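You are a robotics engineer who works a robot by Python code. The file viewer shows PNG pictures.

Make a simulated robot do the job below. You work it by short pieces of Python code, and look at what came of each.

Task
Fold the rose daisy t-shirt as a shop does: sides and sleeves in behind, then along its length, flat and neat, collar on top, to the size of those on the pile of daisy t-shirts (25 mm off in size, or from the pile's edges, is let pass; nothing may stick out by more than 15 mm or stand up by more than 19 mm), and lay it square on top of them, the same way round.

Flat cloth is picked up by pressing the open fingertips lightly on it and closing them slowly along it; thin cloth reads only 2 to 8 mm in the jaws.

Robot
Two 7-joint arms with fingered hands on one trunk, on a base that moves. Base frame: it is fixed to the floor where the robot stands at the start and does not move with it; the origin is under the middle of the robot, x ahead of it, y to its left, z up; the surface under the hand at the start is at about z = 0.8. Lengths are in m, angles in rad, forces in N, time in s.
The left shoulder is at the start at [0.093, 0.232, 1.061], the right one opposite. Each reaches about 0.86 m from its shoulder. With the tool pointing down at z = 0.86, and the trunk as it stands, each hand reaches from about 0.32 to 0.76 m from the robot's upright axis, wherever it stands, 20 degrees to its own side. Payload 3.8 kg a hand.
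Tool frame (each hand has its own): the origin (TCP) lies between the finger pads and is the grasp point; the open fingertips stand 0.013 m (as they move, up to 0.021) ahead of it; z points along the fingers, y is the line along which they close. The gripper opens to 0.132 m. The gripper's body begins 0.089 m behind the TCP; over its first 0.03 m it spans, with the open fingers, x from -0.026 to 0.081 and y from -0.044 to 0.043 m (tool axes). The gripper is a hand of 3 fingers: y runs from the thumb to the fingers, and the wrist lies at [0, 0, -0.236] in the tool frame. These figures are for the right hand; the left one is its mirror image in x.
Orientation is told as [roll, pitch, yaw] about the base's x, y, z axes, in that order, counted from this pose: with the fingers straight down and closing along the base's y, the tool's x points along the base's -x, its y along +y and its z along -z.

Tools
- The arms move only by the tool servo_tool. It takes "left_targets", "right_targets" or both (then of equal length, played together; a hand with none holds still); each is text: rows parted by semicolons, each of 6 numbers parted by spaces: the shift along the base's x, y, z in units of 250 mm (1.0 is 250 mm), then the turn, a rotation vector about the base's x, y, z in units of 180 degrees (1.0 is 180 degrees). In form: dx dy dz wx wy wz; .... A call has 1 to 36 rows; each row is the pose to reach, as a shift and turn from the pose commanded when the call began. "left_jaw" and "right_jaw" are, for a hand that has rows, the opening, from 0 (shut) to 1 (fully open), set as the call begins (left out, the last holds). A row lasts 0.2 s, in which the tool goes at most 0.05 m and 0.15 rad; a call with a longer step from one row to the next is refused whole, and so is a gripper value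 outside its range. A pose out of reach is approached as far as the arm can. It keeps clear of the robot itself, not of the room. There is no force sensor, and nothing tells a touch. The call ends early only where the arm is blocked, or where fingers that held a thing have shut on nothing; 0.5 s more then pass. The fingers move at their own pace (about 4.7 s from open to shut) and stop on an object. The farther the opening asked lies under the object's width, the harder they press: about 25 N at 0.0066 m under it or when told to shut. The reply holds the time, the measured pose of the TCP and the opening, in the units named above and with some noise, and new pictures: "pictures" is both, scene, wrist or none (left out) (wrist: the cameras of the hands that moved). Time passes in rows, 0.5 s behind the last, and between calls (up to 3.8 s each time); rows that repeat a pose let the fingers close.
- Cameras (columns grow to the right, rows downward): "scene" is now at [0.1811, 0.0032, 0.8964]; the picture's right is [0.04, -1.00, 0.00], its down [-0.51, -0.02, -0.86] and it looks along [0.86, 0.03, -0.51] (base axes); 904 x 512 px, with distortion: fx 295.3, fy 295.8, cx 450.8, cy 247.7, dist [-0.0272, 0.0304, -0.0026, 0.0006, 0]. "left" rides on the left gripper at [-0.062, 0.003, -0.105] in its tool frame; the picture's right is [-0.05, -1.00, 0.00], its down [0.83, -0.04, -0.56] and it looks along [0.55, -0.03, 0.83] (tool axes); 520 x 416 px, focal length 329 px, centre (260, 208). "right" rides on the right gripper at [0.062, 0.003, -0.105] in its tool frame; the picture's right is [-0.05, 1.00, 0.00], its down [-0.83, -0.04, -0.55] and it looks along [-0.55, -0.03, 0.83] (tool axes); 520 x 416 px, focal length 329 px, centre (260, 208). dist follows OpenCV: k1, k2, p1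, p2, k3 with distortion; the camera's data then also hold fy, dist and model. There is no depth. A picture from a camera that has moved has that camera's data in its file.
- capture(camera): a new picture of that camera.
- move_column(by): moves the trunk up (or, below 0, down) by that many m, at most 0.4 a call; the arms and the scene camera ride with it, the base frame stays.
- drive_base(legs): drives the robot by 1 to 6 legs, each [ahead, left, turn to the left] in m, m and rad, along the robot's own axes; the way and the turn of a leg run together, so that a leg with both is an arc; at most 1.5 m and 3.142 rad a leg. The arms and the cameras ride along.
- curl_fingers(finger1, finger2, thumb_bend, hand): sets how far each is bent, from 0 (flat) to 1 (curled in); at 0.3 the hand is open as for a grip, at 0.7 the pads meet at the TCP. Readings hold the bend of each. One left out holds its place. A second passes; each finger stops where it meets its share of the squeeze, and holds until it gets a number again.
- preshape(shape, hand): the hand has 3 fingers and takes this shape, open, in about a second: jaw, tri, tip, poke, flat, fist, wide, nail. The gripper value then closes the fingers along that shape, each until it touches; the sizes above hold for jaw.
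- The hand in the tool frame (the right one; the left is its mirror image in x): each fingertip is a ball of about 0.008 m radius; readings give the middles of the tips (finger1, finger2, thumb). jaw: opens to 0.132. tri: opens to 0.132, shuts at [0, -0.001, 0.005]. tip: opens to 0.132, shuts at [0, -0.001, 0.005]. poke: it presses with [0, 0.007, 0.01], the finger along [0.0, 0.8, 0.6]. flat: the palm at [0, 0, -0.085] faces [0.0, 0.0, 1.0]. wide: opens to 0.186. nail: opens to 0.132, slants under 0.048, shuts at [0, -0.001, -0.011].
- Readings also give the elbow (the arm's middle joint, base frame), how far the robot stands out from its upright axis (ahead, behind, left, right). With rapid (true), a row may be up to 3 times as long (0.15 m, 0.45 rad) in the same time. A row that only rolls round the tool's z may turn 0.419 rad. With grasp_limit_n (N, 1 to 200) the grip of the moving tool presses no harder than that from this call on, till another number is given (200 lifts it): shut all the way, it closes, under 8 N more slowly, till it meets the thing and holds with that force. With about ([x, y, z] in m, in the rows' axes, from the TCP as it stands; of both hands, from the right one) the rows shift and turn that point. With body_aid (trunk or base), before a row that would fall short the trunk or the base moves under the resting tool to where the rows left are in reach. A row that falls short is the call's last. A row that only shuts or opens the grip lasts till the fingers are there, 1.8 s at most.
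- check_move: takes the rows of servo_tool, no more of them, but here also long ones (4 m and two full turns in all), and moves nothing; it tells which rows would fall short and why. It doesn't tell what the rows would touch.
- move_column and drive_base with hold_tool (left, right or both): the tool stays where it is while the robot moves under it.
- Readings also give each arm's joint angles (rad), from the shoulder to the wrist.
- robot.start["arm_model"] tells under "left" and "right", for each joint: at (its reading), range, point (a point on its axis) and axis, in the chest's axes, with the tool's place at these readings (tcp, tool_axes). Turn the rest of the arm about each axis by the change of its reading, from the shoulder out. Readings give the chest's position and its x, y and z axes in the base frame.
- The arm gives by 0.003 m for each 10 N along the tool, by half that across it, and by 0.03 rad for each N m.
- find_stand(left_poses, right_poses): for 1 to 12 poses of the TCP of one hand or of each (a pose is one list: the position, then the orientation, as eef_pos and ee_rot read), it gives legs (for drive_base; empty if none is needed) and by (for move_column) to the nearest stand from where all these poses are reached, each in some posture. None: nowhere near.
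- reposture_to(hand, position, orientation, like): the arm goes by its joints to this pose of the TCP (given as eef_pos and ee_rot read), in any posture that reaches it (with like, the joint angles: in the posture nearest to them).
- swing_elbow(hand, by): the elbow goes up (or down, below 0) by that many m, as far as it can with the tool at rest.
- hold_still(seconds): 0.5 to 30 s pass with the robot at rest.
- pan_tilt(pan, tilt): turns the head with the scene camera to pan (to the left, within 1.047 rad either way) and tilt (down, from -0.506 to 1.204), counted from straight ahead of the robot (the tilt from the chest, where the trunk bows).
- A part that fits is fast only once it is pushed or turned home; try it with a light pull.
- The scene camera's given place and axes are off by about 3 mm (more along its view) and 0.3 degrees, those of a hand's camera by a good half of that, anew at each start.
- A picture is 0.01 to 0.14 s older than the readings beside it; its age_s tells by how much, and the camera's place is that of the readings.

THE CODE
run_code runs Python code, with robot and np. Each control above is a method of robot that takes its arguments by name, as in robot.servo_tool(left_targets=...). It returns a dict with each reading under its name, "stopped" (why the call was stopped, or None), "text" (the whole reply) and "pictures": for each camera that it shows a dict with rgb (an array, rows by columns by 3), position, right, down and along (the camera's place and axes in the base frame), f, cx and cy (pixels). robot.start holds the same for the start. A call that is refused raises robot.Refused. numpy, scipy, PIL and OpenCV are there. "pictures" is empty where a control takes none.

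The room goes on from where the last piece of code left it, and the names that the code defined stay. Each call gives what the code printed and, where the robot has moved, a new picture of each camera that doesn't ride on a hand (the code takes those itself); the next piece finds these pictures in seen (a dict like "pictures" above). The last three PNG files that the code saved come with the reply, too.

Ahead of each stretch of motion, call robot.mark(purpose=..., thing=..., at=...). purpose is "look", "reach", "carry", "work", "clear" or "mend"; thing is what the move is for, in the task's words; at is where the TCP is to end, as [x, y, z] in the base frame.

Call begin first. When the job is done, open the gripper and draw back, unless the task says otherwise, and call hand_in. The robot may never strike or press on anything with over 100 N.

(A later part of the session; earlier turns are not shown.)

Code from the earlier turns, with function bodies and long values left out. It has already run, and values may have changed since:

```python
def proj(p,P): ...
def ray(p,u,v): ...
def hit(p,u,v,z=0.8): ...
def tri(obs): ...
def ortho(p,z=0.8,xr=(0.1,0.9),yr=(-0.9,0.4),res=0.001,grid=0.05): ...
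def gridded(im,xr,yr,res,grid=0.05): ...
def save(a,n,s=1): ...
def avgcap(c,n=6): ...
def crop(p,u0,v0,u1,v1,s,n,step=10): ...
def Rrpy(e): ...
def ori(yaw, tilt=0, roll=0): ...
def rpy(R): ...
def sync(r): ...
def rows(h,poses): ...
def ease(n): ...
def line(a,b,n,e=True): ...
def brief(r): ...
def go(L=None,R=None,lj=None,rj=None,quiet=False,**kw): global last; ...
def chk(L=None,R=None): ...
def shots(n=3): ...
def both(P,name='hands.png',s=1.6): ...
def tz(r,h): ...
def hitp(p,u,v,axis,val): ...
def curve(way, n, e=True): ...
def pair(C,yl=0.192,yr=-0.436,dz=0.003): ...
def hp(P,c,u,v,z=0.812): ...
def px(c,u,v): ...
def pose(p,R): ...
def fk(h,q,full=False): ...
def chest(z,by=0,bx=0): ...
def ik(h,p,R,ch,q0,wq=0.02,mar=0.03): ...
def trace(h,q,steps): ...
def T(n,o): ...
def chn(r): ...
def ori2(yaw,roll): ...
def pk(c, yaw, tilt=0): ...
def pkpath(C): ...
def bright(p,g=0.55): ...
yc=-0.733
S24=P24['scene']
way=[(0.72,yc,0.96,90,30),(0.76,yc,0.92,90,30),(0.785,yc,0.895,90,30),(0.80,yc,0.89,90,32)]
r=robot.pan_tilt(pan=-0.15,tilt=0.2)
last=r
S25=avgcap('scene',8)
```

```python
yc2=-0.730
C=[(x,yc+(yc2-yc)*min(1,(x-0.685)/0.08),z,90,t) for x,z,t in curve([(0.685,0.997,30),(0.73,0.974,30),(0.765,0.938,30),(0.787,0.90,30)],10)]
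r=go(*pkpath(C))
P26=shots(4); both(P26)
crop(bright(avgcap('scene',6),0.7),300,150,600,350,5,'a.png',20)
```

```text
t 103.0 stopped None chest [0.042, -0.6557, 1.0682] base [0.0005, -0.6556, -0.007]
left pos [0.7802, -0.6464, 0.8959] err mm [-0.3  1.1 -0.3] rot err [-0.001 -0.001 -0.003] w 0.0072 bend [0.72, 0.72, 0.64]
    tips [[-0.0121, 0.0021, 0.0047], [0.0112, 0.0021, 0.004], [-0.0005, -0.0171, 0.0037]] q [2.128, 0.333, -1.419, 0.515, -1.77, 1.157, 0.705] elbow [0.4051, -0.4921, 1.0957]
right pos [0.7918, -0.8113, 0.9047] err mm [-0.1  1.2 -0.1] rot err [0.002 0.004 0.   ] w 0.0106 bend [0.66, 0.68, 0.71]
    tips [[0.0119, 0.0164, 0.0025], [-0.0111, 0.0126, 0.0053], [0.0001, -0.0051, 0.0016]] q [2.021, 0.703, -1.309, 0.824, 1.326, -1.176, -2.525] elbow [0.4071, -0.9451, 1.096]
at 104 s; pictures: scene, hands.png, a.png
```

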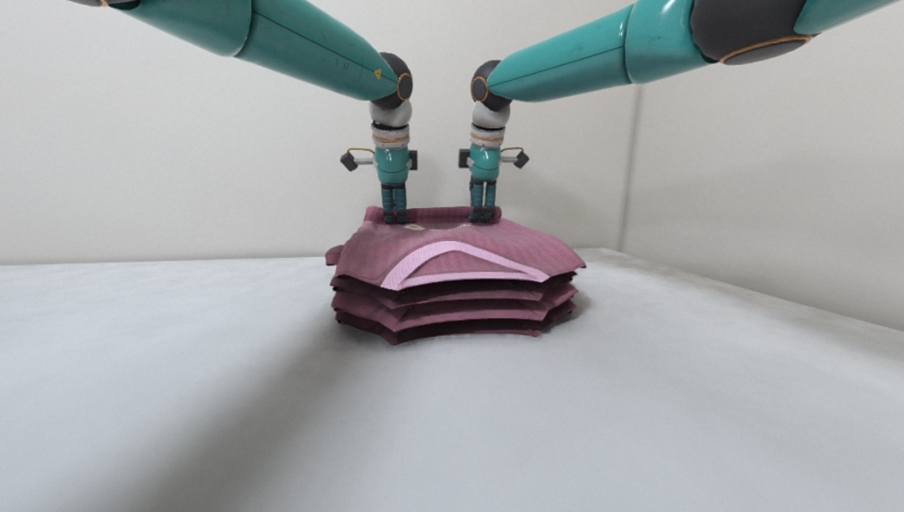

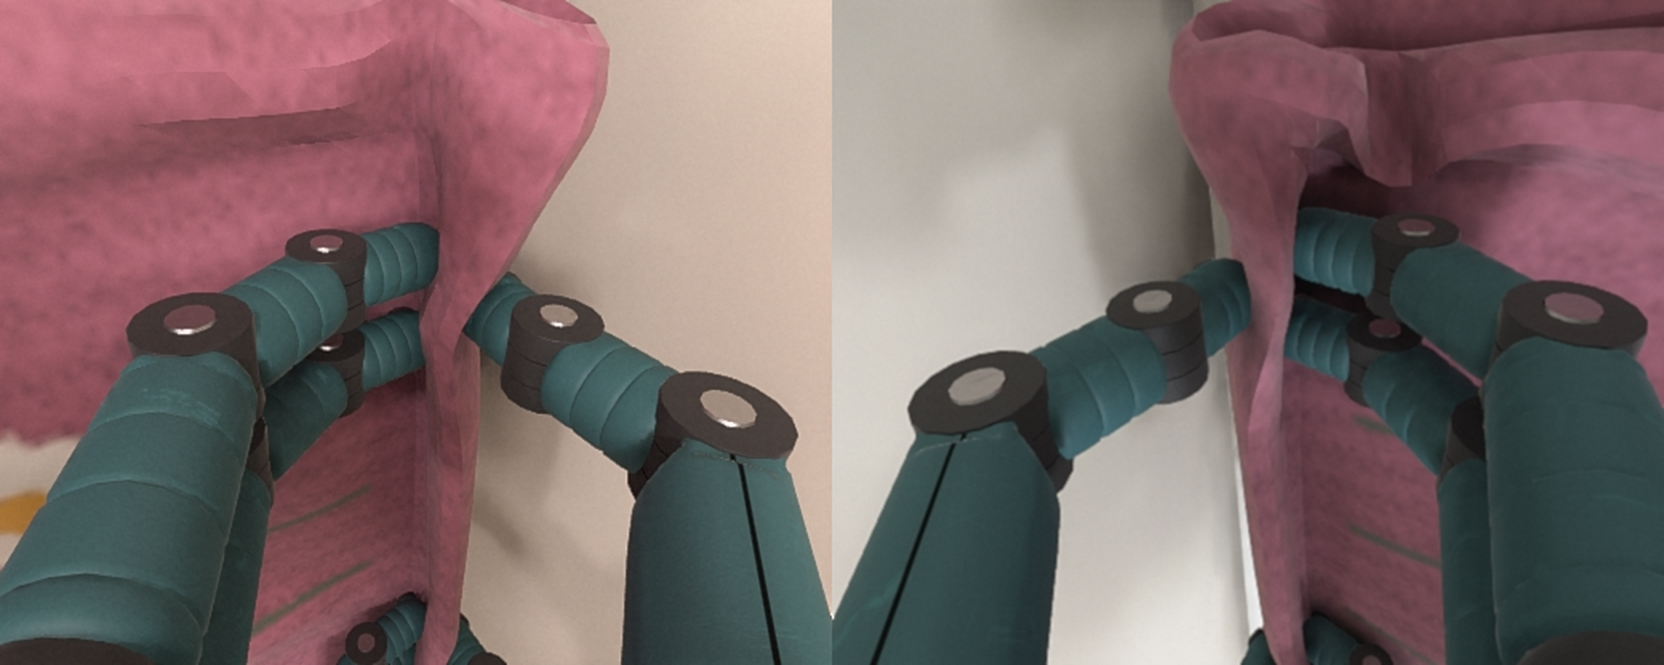

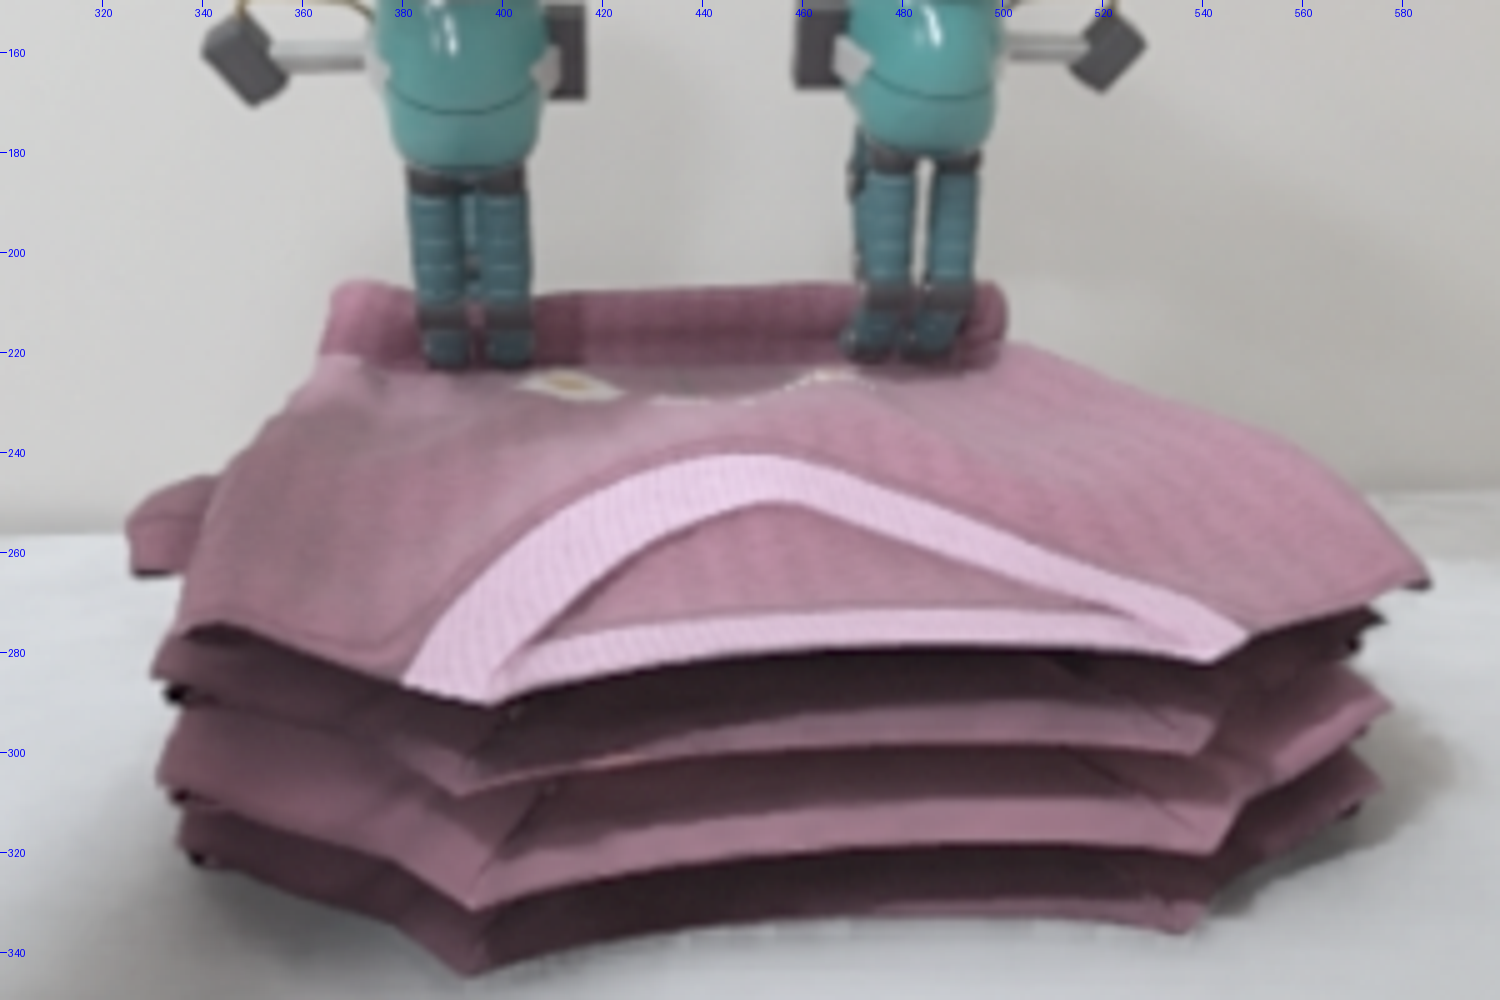

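```python
S26=P26['scene']
for n,u,v,zs in [('hem corner',324.5,254,(0.865,0.87,0.875)),('hem low',326,264,(0.857,0.861)),('tipL',397,290,(0.855,0.86,0.865)),('tipR',542,281,(0.855,0.86,0.865)),('shL',335,276,(0.86,0.865,0.87)),('shR',586,266,(0.86,0.865,0.87)),
   ('pile tipL',391,309,(0.843,)),('pile tipR',540,300,(0.843,)),('pile shL',329,285,(0.853,)),('pile shR',577,274,(0.853,)),('pile3 tipL',393,345,(0.803,))]:
    print(n,[hit(S26,u,v,z).round(3) for z in zs])
for n,u,v in [('ridge L',365,212),('ridge R',501,212),('top L',363,221),('top R',503,219)]: print(n,[hitp(S26,u,v,0,x) for x in (0.76,0.79)])
for n,u,v,x in [('daisy L',413,226,0.69),('daisy R',466,224.5,0.69),('daisy M',440,229,0.665),('collar front',449,240.5,0.555)]: print(n,hitp(S26,u,v,0,x))
```

```text
hem corner [array([ 0.588, -0.563,  0.865]), array([ 0.564, -0.569,  0.87 ]), array([ 0.541, -0.575,  0.875])]
hem low [array([ 0.565, -0.57 ,  0.857]), array([ 0.549, -0.574,  0.861])]
tipL [array([ 0.459, -0.66 ,  0.855]), array([ 0.445, -0.661,  0.86 ]), array([ 0.431, -0.661,  0.865])]
tipR [array([ 0.464, -0.811,  0.855]), array([ 0.45 , -0.803,  0.86 ]), array([ 0.435, -0.796,  0.865])]
shL [array([ 0.499, -0.595,  0.86 ]), array([ 0.482, -0.599,  0.865]), array([ 0.464, -0.603,  0.87 ])]
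shR [array([ 0.495, -0.881,  0.86 ]), array([ 0.478, -0.869,  0.865]), array([ 0.461, -0.858,  0.87 ])]
pile tipL [array([ 0.443, -0.655,  0.843])]
pile tipR [array([ 0.442, -0.799,  0.843])]
pile shL [array([ 0.491, -0.59 ,  0.853])]
pile shR [array([ 0.488, -0.865,  0.853])]
pile3 tipL [array([ 0.45 , -0.655,  0.803])]
ridge L [array([ 0.76  , -0.5962,  0.9063]), array([ 0.79  , -0.5923,  0.9039])]
ridge R [array([ 0.76  , -0.8617,  0.9029]), array([ 0.79  , -0.8717,  0.9004])]
top L [array([ 0.76  , -0.5915,  0.8894]), array([ 0.79  , -0.5874,  0.8862])]
top R [array([ 0.76  , -0.8664,  0.8888]), array([ 0.79  , -0.8767,  0.8855])]
daisy L [ 0.69   -0.6833  0.887 ]
daisy R [ 0.69   -0.7754  0.8879]
daisy M [ 0.665  -0.7267  0.8844]
collar front [ 0.555  -0.7252  0.8846]
at 104 s; pictures: none, as the robot has not moved
```

```python
def trace2(steps,q=None):
    q=q or {h:np.array(last[h+'_joint angles']) for h in('left','right')}
    for c,t,chz,bx in steps:
        P_=pk(c,90,t); out=[]
        for h,(p,R) in zip(('left','right'),P_):
            for k in range(4): q[h],e,er,el=ik(h,p,R,chest(chz,-0.656,bx),q[h])
            out.append(f"{h[0]} q{q[h].round(2)} e{e:.3f}/{er:.2f} el{el.round(2)}")
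        print(c,t,chz,bx); print('    ',out[0]); print('    ',out[1])
    return q
Y=-0.71
trace2([((0.66,-0.73,1.03),25,1.068,0),((0.66,-0.73,1.03),25,1.183,0),((0.5,-0.73,1.18),15,1.183,0),((0.44,-0.72,1.24),5,1.183,0),((0.39,Y,1.2),-10,1.183,0),((0.39,Y,1.16),-20,1.183,0),((0.33,Y,1.1),-28,1.183,0),
 ((0.33,Y,1.1),-28,1.183,-0.1),((0.25,Y,1.02),-30,1.183,-0.1),((0.25,Y,1.02),-30,1.183,-0.2),((0.15,Y,0.92),-30,1.183,-0.2),((0.15,Y,0.92),-20,1.183,-0.35),((0.075,Y,0.84),-30,1.183,-0.35),
 ((0.075,Y,0.83),10,1.183,-0.35),((0.075,Y,0.82),50,1.183,-0.35),((0.085,Y,0.81),75,1.183,-0.35),((0.085,Y,0.81),90,1.183,-0.35),((0.12,Y,0.95),60,1.183,-0.35),((0.14,Y,1.2),30,1.183,-0.35)]);
```

```text
(0.66, -0.73, 1.03) 25 1.068 0
     l q[ 2.3   0.66 -1.37  1.2  -1.64  1.5   1.05] e0.000/0.00 el[ 0.39 -0.4   1.19]
     r q[ 2.18  1.   -1.26  1.38  1.47 -1.53 -2.27] e0.000/0.00 el[ 0.36 -1.02  1.17]
(0.66, -0.73, 1.03) 25 1.183 0
     l q[ 1.84  0.44 -1.49  0.97 -1.67  1.24  0.96] e0.000/0.00 el[ 0.34 -0.43  1.25]
     r q[ 1.72  0.78 -1.39  1.18  1.43 -1.24 -2.33] e0.000/0.00 el[ 0.33 -1.    1.25]
(0.5, -0.73, 1.18) 15 1.183 0
     l q[ 2.1   0.69 -1.35  1.43 -1.36  1.61  1.21] e0.000/0.00 el[ 0.31 -0.38  1.36]
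     r q[ 1.97  1.05 -1.28  1.6   1.76 -1.65 -2.13] e0.000/0.00 el[ 0.28 -1.05  1.34]
(0.44, -0.72, 1.24) 5 1.183 0
     l q[ 2.18  0.71 -1.27  1.37 -1.13  1.81  1.21] e0.000/0.00 el[ 0.29 -0.38  1.38]
     r q[ 2.09  1.02 -1.23  1.51  1.98 -1.87 -2.1 ] e0.000/0.00 el[ 0.27 -1.03  1.37]
(0.39, -0.71, 1.2) -10 1.183 0
     l q[ 2.09  0.73 -1.26  1.45 -0.94  1.84  1.28] e0.000/0.00 el[ 0.3  -0.36  1.36]
     r q[ 2.02  1.   -1.25  1.57  2.18 -1.9  -2.01] e0.000/0.00 el[ 0.28 -1.03  1.35]
(0.39, -0.71, 1.16) -20 1.183 0
     l q[ 1.99  0.68 -1.29  1.37 -0.89  1.87  1.23] e0.000/0.00 el[ 0.32 -0.37  1.33]
     r q[ 1.92  0.94 -1.29  1.5   2.23 -1.92 -2.05] e0.000/0.00 el[ 0.3  -1.02  1.32]
(0.33, -0.71, 1.1) -28 1.183 0
     l q[ 1.88  0.72 -1.31  1.62 -0.82  1.73  1.35] e0.000/0.00 el[ 0.33 -0.35  1.29]
     r q[ 1.81  1.   -1.32  1.74  2.3  -1.8  -1.95] e0.000/0.00 el[ 0.29 -1.05  1.29]
(0.33, -0.71, 1.1) -28 1.183 -0.1
     l q[ 1.89  0.55 -1.36  1.1  -0.91  1.92  1.04] e0.000/0.00 el[ 0.24 -0.4   1.28]
     r q[ 1.83  0.8  -1.38  1.23  2.19 -1.96 -2.23] e0.000/0.00 el[ 0.22 -0.99  1.28]
(0.25, -0.71, 1.02) -30 1.183 -0.1
     l q[ 1.75  0.66 -1.39  1.55 -0.92  1.66  1.25] e0.000/0.00 el[ 0.24 -0.36  1.25]
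     r q[ 1.68  0.93 -1.4   1.67  2.19 -1.72 -2.05] e0.000/0.00 el[ 0.21 -1.04  1.25]
(0.25, -0.71, 1.02) -30 1.183 -0.2
     l q[ 1.78  0.46 -1.43  0.98 -0.98  1.86  0.92] e0.000/0.00 el[ 0.15 -0.42  1.24]
     r q[ 1.72  0.71 -1.44  1.12  2.12 -1.88 -2.34] e0.000/0.00 el[ 0.14 -0.97  1.24]
(0.15, -0.71, 0.92) -30 1.183 -0.2
     l q[ 1.61  0.6  -1.48  1.53 -1.06  1.54  1.19] e0.000/0.00 el[ 0.14 -0.36  1.19]
     r q[ 1.54  0.86 -1.48  1.65  2.04 -1.58 -2.1 ] e0.000/0.00 el[ 0.12 -1.04  1.2 ]
(0.15, -0.71, 0.92) -20 1.183 -0.35
     l q[ 1.68  0.37 -1.51  0.85 -1.16  1.64  0.79] e0.000/0.00 el[-0.   -0.44  1.19]
     r q[ 1.62  0.62 -1.5   1.    1.94 -1.65 -2.46] e0.000/0.00 el[-0.01 -0.96  1.2 ]
(0.075, -0.71, 0.84) -30 1.183 -0.35
     l q[ 1.52  0.38 -1.55  1.01 -1.13  1.58  0.87] e0.000/0.00 el[-0.01 -0.42  1.14]
     r q[ 1.46  0.62 -1.55  1.14  1.97 -1.59 -2.39] e0.000/0.00 el[-0.02 -0.97  1.15]
(0.075, -0.71, 0.83) 10 1.183 -0.35
     l q[ 1.46  0.6  -1.52  1.81 -1.95  1.3   1.58] e0.000/0.00 el[-0.01 -0.34  1.15]
     r q[ 1.35  0.91 -1.45  1.94  1.17 -1.27 -1.75] e0.000/0.00 el[-0.05 -1.06  1.15]
(0.075, -0.71, 0.82) 50 1.183 -0.35
     l q[ 1.46  0.44 -1.91  2.03 -2.83  1.59  2.24] e0.000/0.00 el[-0.01 -0.39  1.12]
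     r q[ 1.07  0.86 -1.58  2.24  0.04 -1.51 -1.3 ] e0.000/0.00 el[-0.09 -1.08  1.07]
(0.085, -0.71, 0.81) 75 1.183 -0.35
     l q[ 1.61  0.01 -2.41  1.8  -2.83  1.82  2.81] e0.000/0.00 el[-0.03 -0.52  1.12]
     r q[ 0.95  0.74 -1.78  2.04 -0.58 -1.65 -1.13] e0.000/0.00 el[-0.11 -1.06  1.02]
(0.085, -0.71, 0.81) 90 1.183 -0.35
     l q[ 1.51 -0.12 -2.54  1.59 -2.83  1.98  2.87] e0.003/0.03 el[-0.05 -0.55  1.08]
     r q[ 0.89  0.65 -1.86  1.84 -0.86 -1.76 -1.03] e0.000/0.00 el[-0.11 -1.04  0.99]
(0.12, -0.71, 0.95) 60 1.183 -0.35
     l q[ 2.05  0.38 -2.15  2.16 -2.57  1.46  2.59] e0.000/0.00 el[-0.02 -0.46  1.3 ]
     r q[ 1.29  0.96 -1.48  2.37  0.16 -1.6  -1.34] e0.000/0.00 el[-0.07 -1.08  1.14]
(0.14, -0.71, 1.2) 30 1.183 -0.35
     l q[ 2.19  0.83 -1.42  1.75 -1.51  1.48  1.4 ] e0.000/0.00 el[-0.07 -0.34  1.38]
     r q[ 1.72  0.97 -0.83  1.85  1.4  -1.84 -1.95] e0.000/0.00 el[-0.05 -1.05  1.28]
at 104 s; pictures: none, as the robot has not moved
```

```python
def chest2(z,by,bx):
    # below the start height the bow is extrapolated
    return chest(z,by,bx)
for chz in (1.183,1.10,1.03):
  for bx in (-0.35,-0.42,-0.48):
    for Yc in (-0.656,-0.73):
        q={'left':np.array([1.52,0.38,-1.55,1.01,-1.13,1.58,0.87]),'right':np.array([1.46,0.62,-1.55,1.14,1.97,-1.59,-2.39])}
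        res=[]
        for t in (0,15,30,45,60,70,80):
            P_=pk((0.085,Yc,0.82),90,t)
            for h,(p,R) in zip(('left','right'),P_):
                for k in range(2): q[h],e,er,el=ik(h,p,R,chest(chz,-0.656,bx),q[h])
                if h=='left' and t in(0,45,60,70,80): res.append(f"{t}: q5 {q[h][4]:.2f} q3 {q[h][2]:.2f} q2 {q[h][1]:.2f} e{e:.3f}")
        print(chz,bx,Yc,' | '.join(res))
```

```text
1.183 -0.35 -0.656 0: q5 -1.70 q3 -1.57 q2 0.72 e0.000 | 45: q5 -2.83 q3 -1.86 q2 0.65 e0.000 | 60: q5 -2.83 q3 -2.39 q2 0.25 e0.000 | 70: q5 -2.83 q3 -2.50 q2 0.11 e0.000 | 80: q5 -2.83 q3 -2.54 q2 0.03 e0.002
1.183 -0.35 -0.73 0: q5 -1.66 q3 -1.59 q2 0.51 e0.000 | 45: q5 -2.72 q3 -1.81 q2 0.43 e0.000 | 60: q5 -2.83 q3 -2.11 q2 0.24 e0.000 | 70: q5 -2.83 q3 -2.28 q2 0.08 e0.000 | 80: q5 -2.83 q3 -2.40 q2 -0.05 e0.000
1.183 -0.42 -0.656 0: q5 -1.56 q3 -1.61 q2 0.62 e0.000 | 45: q5 -2.79 q3 -1.71 q2 0.69 e0.000 | 60: q5 -2.83 q3 -2.42 q2 0.28 e0.000 | 70: q5 -2.83 q3 -2.54 q2 0.13 e0.001 | 80: q5 -2.83 q3 -2.54 q2 0.07 e0.004
1.183 -0.42 -0.73 0: q5 -1.52 q3 -1.62 q2 0.42 e0.000 | 45: q5 -2.67 q3 -1.79 q2 0.45 e0.000 | 60: q5 -2.83 q3 -2.10 q2 0.29 e0.000 | 70: q5 -2.83 q3 -2.31 q2 0.12 e0.000 | 80: q5 -2.83 q3 -2.44 q2 -0.02 e0.000
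1.183 -0.48 -0.656 0: q5 -1.44 q3 -1.62 q2 0.48 e0.000 | 45: q5 -2.71 q3 -1.70 q2 0.66 e0.000 | 60: q5 -2.83 q3 -2.42 q2 0.31 e0.000 | 70: q5 -2.83 q3 -2.54 q2 0.16 e0.002 | 80: q5 -2.83 q3 -2.54 q2 0.10 e0.005
1.183 -0.48 -0.73 0: q5 -1.39 q3 -1.64 q2 0.26 e0.000 | 45: q5 -2.60 q3 -1.81 q2 0.43 e0.000 | 60: q5 -2.83 q3 -2.07 q2 0.31 e0.000 | 70: q5 -2.83 q3 -2.33 q2 0.13 e0.000 | 80: q5 -2.83 q3 -2.48 q2 -0.01 e0.000
1.1 -0.35 -0.656 0: q5 -1.64 q3 -1.37 q2 0.90 e0.000 | 45: q5 -2.71 q3 -1.61 q2 0.80 e0.000 | 60: q5 -2.83 q3 -2.13 q2 0.55 e0.000 | 70: q5 -2.81 q3 -2.33 q2 0.32 e0.000 | 80: q5 -2.72 q3 -2.45 q2 0.16 e0.011
1.1 -0.35 -0.73 0: q5 -1.63 q3 -1.40 q2 0.68 e0.000 | 45: q5 -2.56 q3 -1.67 q2 0.55 e0.000 | 60: q5 -2.83 q3 -1.85 q2 0.43 e0.000 | 70: q5 -2.74 q3 -2.13 q2 0.23 e0.000 | 80: q5 -2.54 q3 -2.36 q2 -0.04 e0.001
1.1 -0.42 -0.656 0: q5 -1.58 q3 -1.42 q2 0.84 e0.000 | 45: q5 -2.65 q3 -1.57 q2 0.86 e0.000 | 60: q5 -2.83 q3 -2.16 q2 0.63 e0.000 | 70: q5 -2.83 q3 -2.40 q2 0.38 e0.000 | 80: q5 -2.83 q3 -2.50 q2 0.23 e0.000
1.1 -0.42 -0.73 0: q5 -1.55 q3 -1.45 q2 0.63 e0.000 | 45: q5 -2.54 q3 -1.66 q2 0.62 e0.000 | 60: q5 -2.83 q3 -1.83 q2 0.52 e0.000 | 70: q5 -2.83 q3 -2.11 q2 0.35 e0.000 | 80: q5 -2.83 q3 -2.27 q2 0.20 e0.000
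1.1 -0.48 -0.656 0: q5 -1.51 q3 -1.47 q2 0.74 e0.000 | 45: q5 -2.60 q3 -1.57 q2 0.86 e0.000 | 60: q5 -2.83 q3 -2.13 q2 0.67 e0.000 | 70: q5 -2.83 q3 -2.46 q2 0.38 e0.000 | 80: q5 -2.83 q3 -2.54 q2 0.25 e0.001
1.1 -0.48 -0.73 0: q5 -1.48 q3 -1.50 q2 0.54 e0.000 | 45: q5 -2.51 q3 -1.67 q2 0.63 e0.000 | 60: q5 -2.83 q3 -1.79 q2 0.56 e0.000 | 70: q5 -2.83 q3 -2.14 q2 0.39 e0.000 | 80: q5 -2.83 q3 -2.32 q2 0.22 e0.000
1.03 -0.35 -0.656 0: q5 -1.52 q3 -1.19 q2 1.00 e0.000 | 45: q5 -2.39 q3 -1.39 q2 0.79 e0.016 | 60: q5 -2.32 q3 -2.27 q2 0.28 e0.017 | 70: q5 -2.46 q3 -2.28 q2 0.27 e0.013 | 80: q5 -2.52 q3 -2.34 q2 0.25 e0.019
1.03 -0.35 -0.73 0: q5 -1.53 q3 -1.25 q2 0.77 e0.000 | 45: q5 -2.33 q3 -1.54 q2 0.61 e0.000 | 60: q5 -2.47 q3 -1.87 q2 0.43 e0.000 | 70: q5 -2.41 q3 -2.11 q2 0.20 e0.000 | 80: q5 -2.35 q3 -2.22 q2 0.05 e0.008
1.03 -0.42 -0.656 0: q5 -1.52 q3 -1.26 q2 0.96 e0.000 | 45: q5 -2.47 q3 -1.43 q2 0.96 e0.000 | 60: q5 -2.83 q3 -1.68 q2 0.88 e0.000 | 70: q5 -2.83 q3 -2.18 q2 0.64 e0.000 | 80: q5 -2.74 q3 -2.44 q2 0.34 e0.000
1.03 -0.42 -0.73 0: q5 -1.51 q3 -1.31 q2 0.75 e0.000 | 45: q5 -2.38 q3 -1.53 q2 0.72 e0.000 | 60: q5 -2.70 q3 -1.69 q2 0.62 e0.000 | 70: q5 -2.83 q3 -1.87 q2 0.53 e0.000 | 80: q5 -2.67 q3 -2.22 q2 0.27 e0.000
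1.03 -0.48 -0.656 0: q5 -1.50 q3 -1.32 q2 0.89 e0.000 | 45: q5 -2.45 q3 -1.44 q2 0.99 e0.000 | 60: q5 -2.83 q3 -1.60 q2 0.94 e0.000 | 70: q5 -2.83 q3 -2.26 q2 0.67 e0.000 | 80: q5 -2.83 q3 -2.46 q2 0.44 e0.000
1.03 -0.48 -0.73 0: q5 -1.48 q3 -1.37 q2 0.69 e0.000 | 45: q5 -2.38 q3 -1.54 q2 0.75 e0.000 | 60: q5 -2.72 q3 -1.67 q2 0.69 e0.000 | 70: q5 -2.83 q3 -1.91 q2 0.60 e0.000 | 80: q5 -2.83 q3 -2.17 q2 0.42 e0.000
at 104 s; pictures: none, as the robot has not moved
```

```python
robot.mark(purpose="mend",thing="rose daisy t-shirt, lengthwise fold too long",at=[0.06,-0.63,0.84])
C=[(x,yc2,z,90,t) for x,z,t in curve([(0.787,0.90,30),(0.72,0.975,28),(0.60,1.075,22)],10)]
r=go(*pkpath(C),quiet=True); brief(r)
r=robot.move_column(by=0.115); last=r; sync(r); brief(r)
r=robot.pan_tilt(pan=-0.15,tilt=0.72); last=r
```

```text
t 106.6 stopped None chest [0.0418, -0.6555, 1.0704] base [0.0004, -0.6556, -0.007]
left pos [0.5931, -0.6465, 1.072] err mm [ 0.1  1.  -0.2] rot err [-0.004 -0.002 -0.002] w 0.0072 bend [0.72, 0.72, 0.64]
    tips [[-0.0121, 0.0021, 0.0047], [0.0112, 0.0021, 0.004], [-0.0005, -0.0171, 0.0037]] q [2.389, 0.744, -1.293, 1.386, -1.559, 1.646, 1.173] elbow [0.3819, -0.3831, 1.2151]
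right pos [0.6046, -0.8107, 1.0791] err mm [-0.7  1.8 -0. ] rot err [-0.004 -0.    -0.002] w 0.0106 bend [0.66, 0.67, 0.71]
    tips [[0.0119, 0.0164, 0.0025], [-0.0111, 0.0126, 0.0053], [0.0001, -0.0051, 0.0016]] q [2.279, 1.084, -1.211, 1.543, 1.585, -1.674, -2.169] elbow [0.3501, -1.0378, 1.1989]
t 108.7 stopped None chest [-0.0157, -0.6555, 1.1833] base [0.0006, -0.6556, -0.007]
left pos [0.5951, -0.6472, 1.1782] err mm [0. 0. 0.] rot err [0. 0. 0.] w 0.0072 bend [0.72, 0.72, 0.64]
    tips [[-0.0121, 0.0028, 0.0048], [0.0112, 0.0021, 0.004], [-0.0005, -0.0171, 0.0037]] q [2.014, 0.534, -1.276, 1.058, -1.593, 1.585, 0.96] elbow [0.3258, -0.42, 1.3229]
right pos [0.6079, -0.8111, 1.1849] err mm [0. 0. 0.] rot err [0. 0. 0.] w 0.0106 bend [0.66, 0.67, 0.71]
    tips [[0.0119, 0.0164, 0.0025], [-0.0111, 0.0126, 0.0053], [0.0001, -0.0051, 0.0016]] q [1.747, 0.773, -0.883, 1.225, 1.304, -1.784, -2.377] elbow [0.324, -0.9921, 1.2699]
at 110 s; pictures: scene
```

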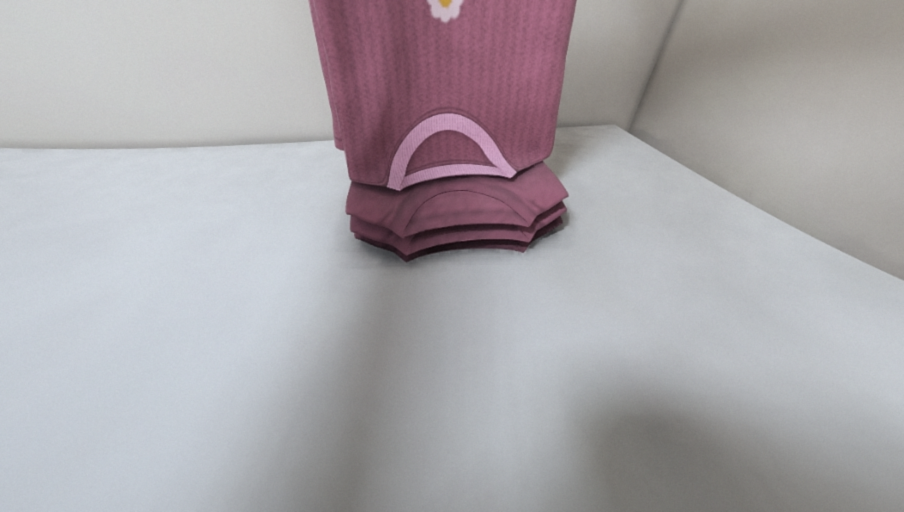

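```python
Y=-0.718
way1=[(0.601,-0.73,1.182,90,22),(0.57,-0.728,1.24,90,18),(0.47,-0.722,1.245,90,4),(0.39,Y,1.235,90,-10),(0.38,Y,1.19,90,-18),(0.37,Y,1.155,90,-22),(0.33,Y,1.11,90,-28),(0.28,Y,1.06,90,-30)]
chk(*pkpath(way1[1:]))
```

```text
every row is in reach
left fingertips at the last pose, as now bent (base frame): [[0.267, -0.622, 1.065], [0.268, -0.646, 1.066], [0.285, -0.634, 1.058]]
right fingertips at the last pose, as now bent (base frame): [[0.267, -0.813, 1.069], [0.269, -0.789, 1.066], [0.286, -0.8, 1.06]]
at 111 s; pictures: scene
```

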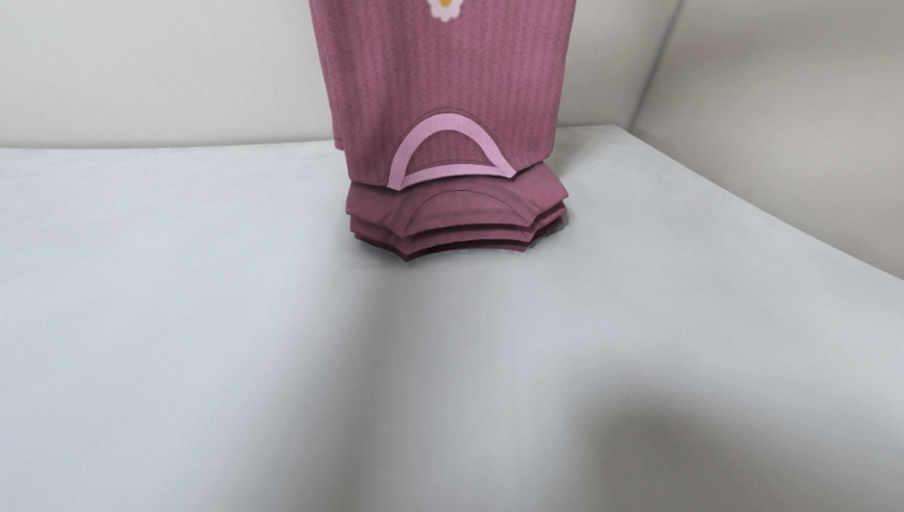

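```python
W=[(0.601,1.182,22,-0.73),(0.585,1.23,19,-0.729),(0.54,1.247,13,-0.726),(0.45,1.245,0,-0.721),(0.40,1.228,-10,Y),(0.385,1.185,-18,Y)]
C=[(x,y,z,90,t) for x,z,t,y in curve(W,16)]
r=go(*pkpath(C))
P27=shots(3); both(P27)
```

```text
t 114.5 stopped None chest [-0.0181, -0.6554, 1.1836] base [0.0005, -0.6556, -0.007]
left pos [0.3747, -0.6343, 1.1925] err mm [-3.2  1.2  5.2] rot err [-0.    -0.012 -0.002] w 0.0072 bend [0.72, 0.72, 0.64]
    tips [[-0.0119, 0.0023, 0.0051], [0.012, 0.0027, 0.0044], [0.0001, -0.0153, 0.0014]] q [2.117, 0.702, -1.379, 1.375, -0.808, 1.826, 1.216] elbow [0.3041, -0.377, 1.363]
right pos [0.388, -0.8009, 1.191] err mm [-2.4 -0.4  5.8] rot err [ 0.003 -0.009  0.   ] w 0.0101 bend [0.66, 0.66, 0.72]
    tips [[0.0119, 0.0164, 0.0025], [-0.0118, 0.0144, 0.005], [-0.0001, -0.0037, 0.0006]] q [2.072, 1.0, -1.431, 1.511, 2.309, -1.885, -2.107] elbow [0.2729, -1.028, 1.3582]
at 115 s; pictures: scene, hands.png
```

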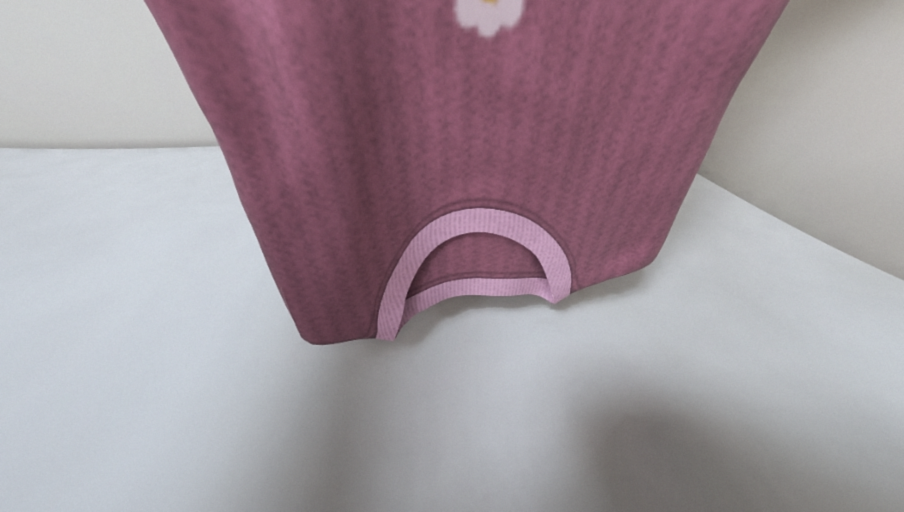

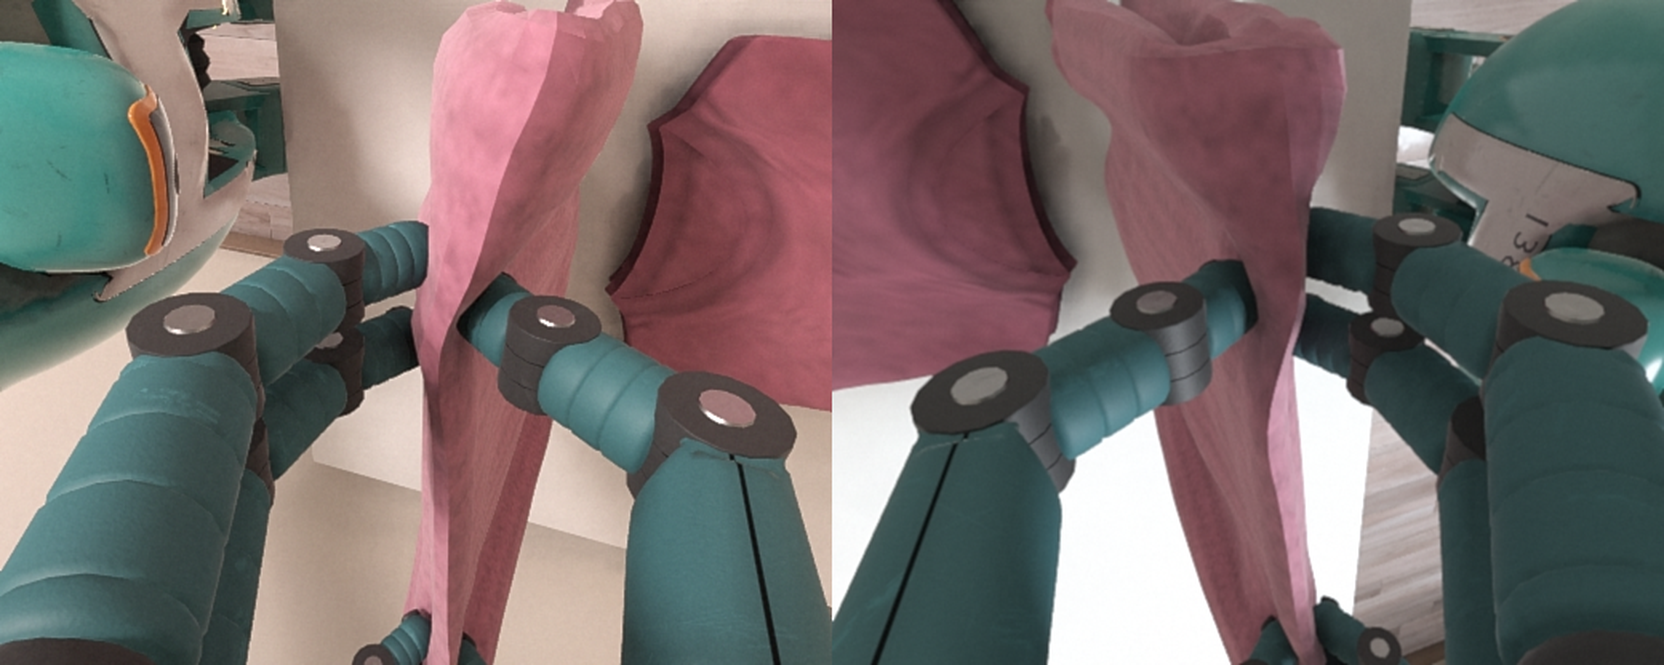

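```python
sync(last)
C=[(x,Y,z,90,t) for x,z,t in curve([(0.382,1.19,-18),(0.376,1.16,-22),(0.345,1.125,-26),(0.28,1.062,-30)],9)]
r=go(*pkpath(C)); print(r['stands out'])
P28=shots(3); both(P28)
```

```text
t 120.7 stopped None chest [-0.0182, -0.6553, 1.1834] base [0.0005, -0.6556, -0.007]
left pos [0.274, -0.6358, 1.065] err mm [ 0.5 -0.3 -0.8] rot err [0.003 0.001 0.   ] w 0.0072 bend [0.72, 0.72, 0.64]
    tips [[-0.0119, 0.0023, 0.0051], [0.012, 0.0027, 0.0044], [0.0001, -0.0153, 0.0014]] q [1.908, 0.738, -1.447, 1.803, -0.763, 1.525, 1.389] elbow [0.325, -0.3469, 1.3]
right pos [0.2843, -0.7998, 1.06] err mm [-0.6  0.7 -1.1] rot err [ 0.004 -0.001  0.001] w 0.0098 bend [0.66, 0.66, 0.72]
    tips [[0.0122, 0.0156, 0.0042], [-0.0113, 0.0139, 0.0064], [-0.0001, -0.0037, 0.0006]] q [1.861, 1.087, -1.513, 1.963, 2.346, -1.597, -1.955] elbow [0.2749, -1.068, 1.304]
[0.47, 0.28, 0.36, 0.48]
at 121 s; pictures: scene, hands.png
```

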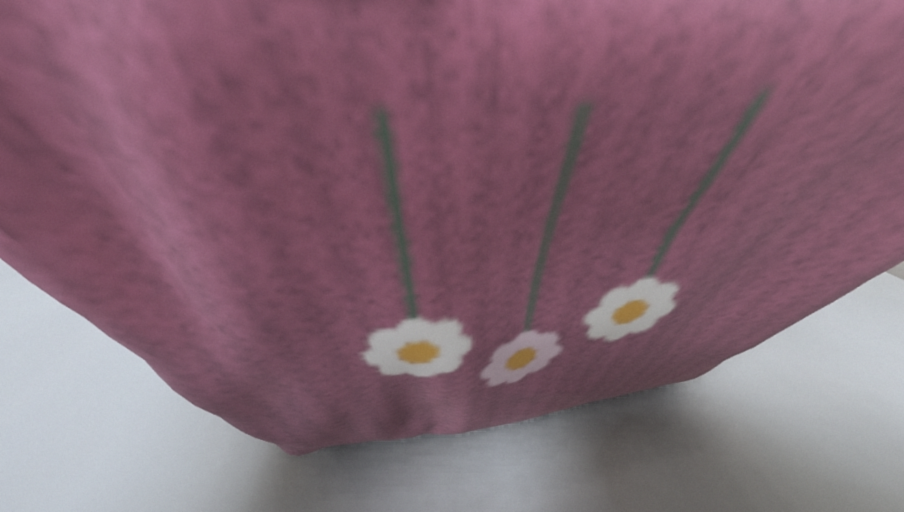

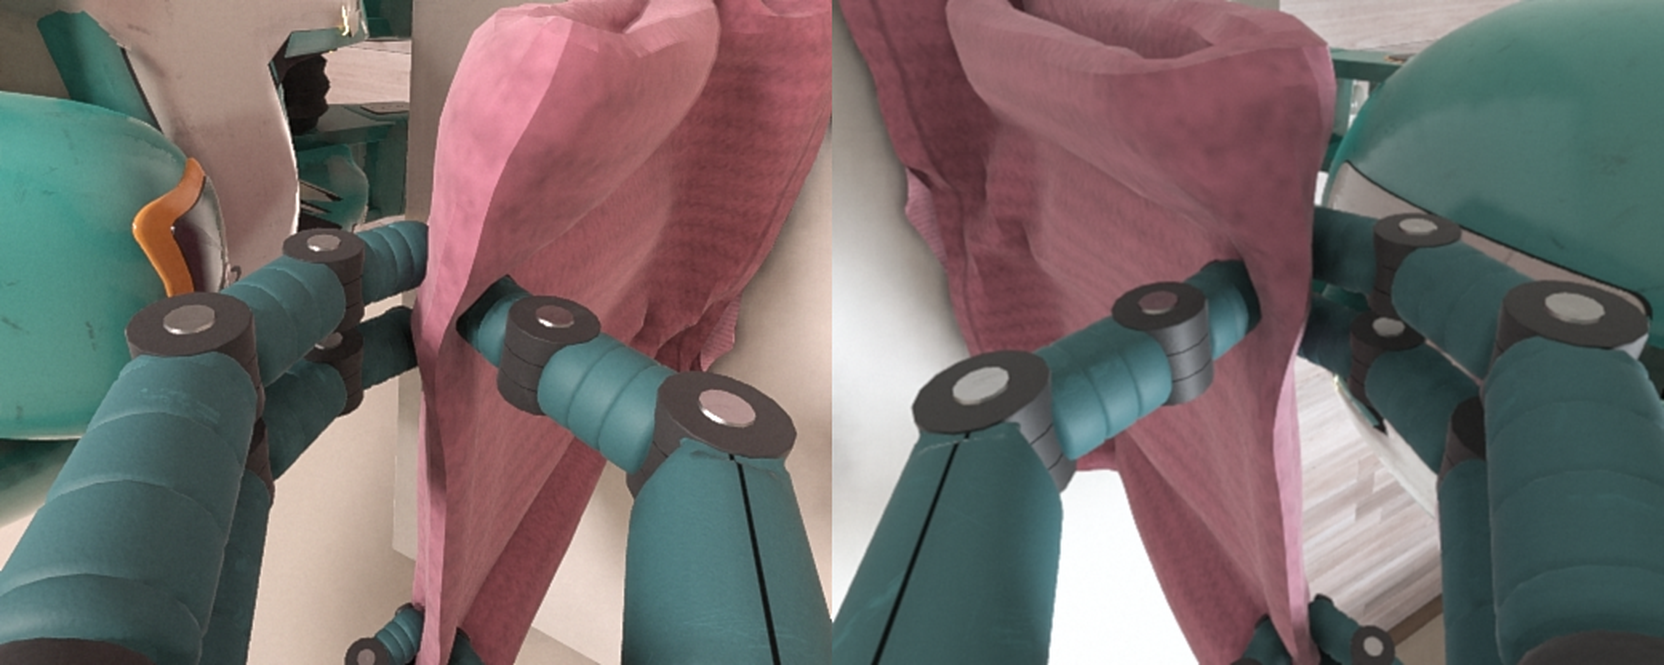

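```python
r=robot.drive_base(legs=[[-0.15,0,0]],hold_tool='both'); last=r; brief(r); print(r['stands out'])
if not r['stopped']:
    sync(r)
    C=[(x,Y,z,90,t) for x,z,t in curve([(0.28,1.062,-30),(0.21,0.99,-32),(0.145,0.925,-33)],9)]
    r=go(*pkpath(C)); print(r['stands out'])
P29=shots(3); both(P29)
```

```text
t 125.0 stopped None chest [-0.164, -0.6553, 1.1833] base [-0.148, -0.6536, 0.004]
left pos [0.2781, -0.6346, 1.0642] err mm [ 4.6  0.9 -1.5] rot err [0.002 0.001 0.005] w 0.0072 bend [0.72, 0.72, 0.64]
    tips [[-0.0119, 0.0023, 0.0051], [0.012, 0.0027, 0.0044], [0.0001, -0.0153, 0.0014]] q [1.88, 0.504, -1.487, 1.059, -0.857, 1.841, 0.979] elbow [0.194, -0.4138, 1.272]
right pos [0.2891, -0.7981, 1.0601] err mm [ 4.2  2.4 -1. ] rot err [-0.     0.001  0.007] w 0.0098 bend [0.66, 0.66, 0.72]
    tips [[0.0122, 0.0156, 0.0042], [-0.0113, 0.0139, 0.0064], [-0.0001, -0.0037, 0.0006]] q [1.827, 0.794, -1.534, 1.23, 2.243, -1.868, -2.316] elbow [0.178, -0.9891, 1.2778]
[0.62, 0.28, 0.32, 0.41]
t 127.1 stopped None chest [-0.1653, -0.6554, 1.1838] base [-0.1481, -0.6536, 0.004]
left pos [0.1386, -0.6355, 0.9288] err mm [-0.1  0.  -0.3] rot err [ 0.     0.    -0.004] w 0.0072 bend [0.72, 0.72, 0.64]
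    tips [[-0.0119, 0.0023, 0.0051], [0.012, 0.0027, 0.0044], [0.0001, -0.0153, 0.0014]] q [1.67, 0.614, -1.573, 1.705, -0.963, 1.405, 1.278] elbow [0.1951, -0.3589, 1.2141]
right pos [0.1491, -0.8003, 0.9238] err mm [-0.7  0.2 -0.1] rot err [-0.002 -0.002 -0.003] w 0.0098 bend [0.66, 0.66, 0.72]
    tips [[0.0122, 0.0156, 0.0042], [-0.0113, 0.0139, 0.0064], [-0.0001, -0.0037, 0.0006]] q [1.6, 0.955, -1.609, 1.866, 2.122, -1.454, -2.033] elbow [0.157, -1.0541, 1.2241]
[0.49, 0.28, 0.36, 0.47]
at 127 s; pictures: scene, hands.png
```

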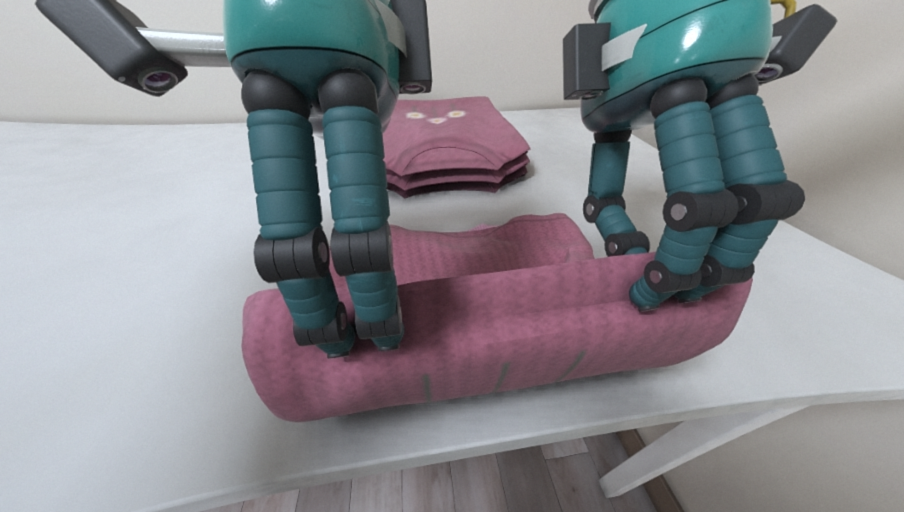

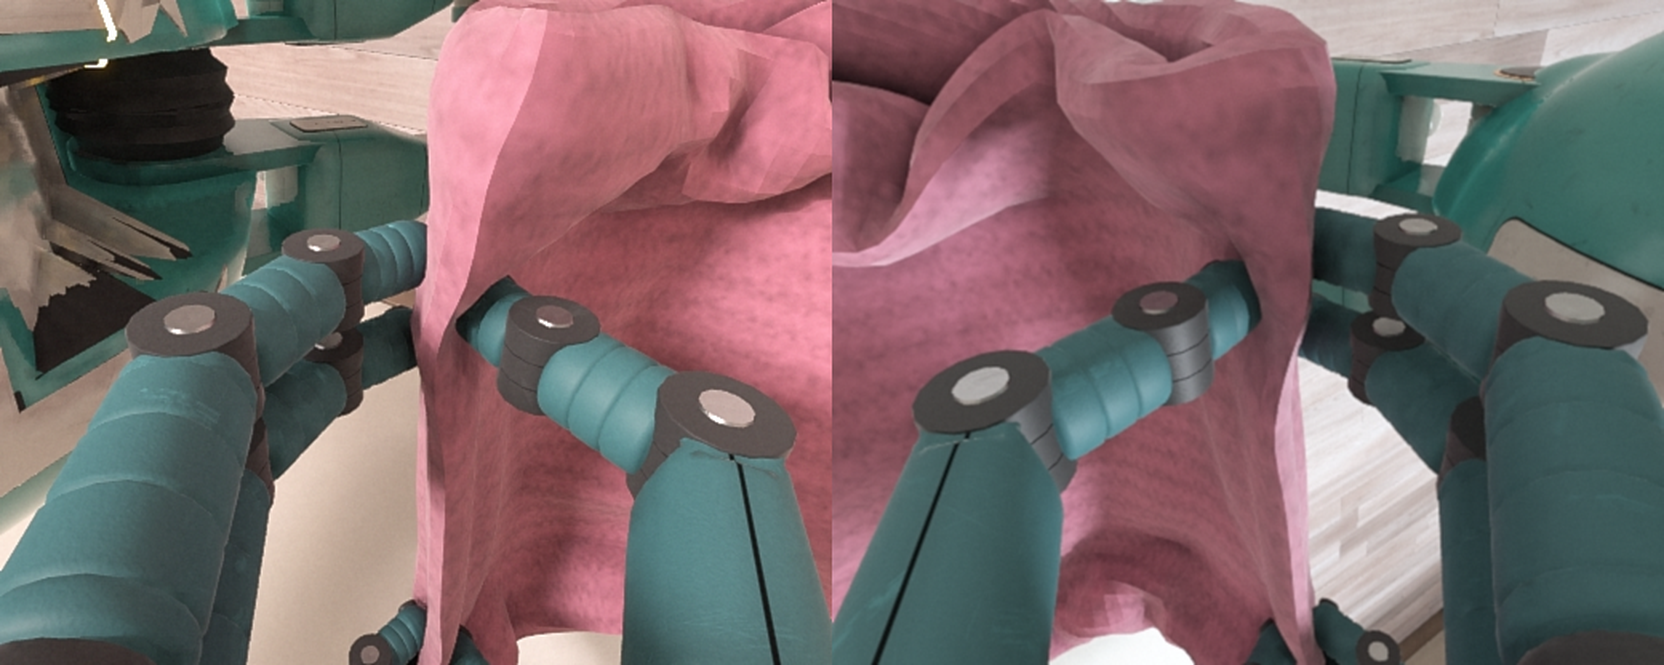

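```python
C=[(x,Y,z,90,t) for x,z,t in curve([(0.145,0.925,-33),(0.125,0.91,-26),(0.105,0.895,-18)],4)]
r=go(*pkpath(C),quiet=True)
r=robot.drive_base(legs=[[-0.22,0,0]],hold_tool='both'); last=r; brief(r); print(r['stands out'])
if not r['stopped']:
    sync(r)
    C=[(x,Y,z,90,t) for x,z,t in curve([(0.105,0.895,-18),(0.085,0.872,-20),(0.065,0.848,-20)],5)]
    r=go(*pkpath(C)); print(r['stands out'])
P30=shots(3); both(P30)
```

```text
t 137.1 stopped None chest [-0.3824, -0.6553, 1.1831] base [-0.3676, -0.6564, -0.001]
left pos [0.0992, -0.6361, 0.8983] err mm [ 1.3 -0.6  1. ] rot err [ 0.002 -0.002 -0.008] w 0.0072 bend [0.72, 0.72, 0.64]
    tips [[-0.0119, 0.0023, 0.0051], [0.012, 0.0027, 0.0044], [0.0001, -0.0153, 0.0014]] q [1.686, 0.438, -1.6, 1.093, -1.136, 1.484, 0.915] elbow [-0.0151, -0.4158, 1.1991]
right pos [0.1111, -0.8022, 0.8957] err mm [ 0.7 -1.7  0.5] rot err [ 0.     0.004 -0.005] w 0.0096 bend [0.66, 0.66, 0.72]
    tips [[0.0122, 0.0156, 0.0042], [-0.0113, 0.0139, 0.0064], [-0.0001, -0.0037, 0.0006]] q [1.616, 0.724, -1.602, 1.243, 1.962, -1.492, -2.365] elbow [-0.0319, -0.99, 1.2038]
[0.61, 0.28, 0.32, 0.41]
t 138.5 stopped None chest [-0.3819, -0.6553, 1.1831] base [-0.3675, -0.6564, 0.001]
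left pos [0.0584, -0.6359, 0.8503] err mm [ 0.4 -0.4 -0.3] rot err [-0.002 -0.002  0.   ] w 0.0072 bend [0.72, 0.72, 0.64]
    tips [[-0.0119, 0.0023, 0.0051], [0.012, 0.0027, 0.0044], [0.0001, -0.0153, 0.0014]] q [1.611, 0.461, -1.634, 1.237, -1.169, 1.382, 1.002] elbow [-0.0159, -0.4021, 1.1749]
right pos [0.071, -0.8, 0.8475] err mm [ 0.6  0.5 -0.6] rot err [-0.003 -0.003 -0.002] w 0.0096 bend [0.66, 0.66, 0.72]
    tips [[0.0122, 0.0156, 0.0042], [-0.0113, 0.0139, 0.0064], [-0.0001, -0.0037, 0.0006]] q [1.532, 0.747, -1.618, 1.382, 1.908, -1.407, -2.281] elbow [-0.0372, -1.0047, 1.1801]
[0.58, 0.28, 0.33, 0.43]
at 139 s; pictures: scene, hands.png
```

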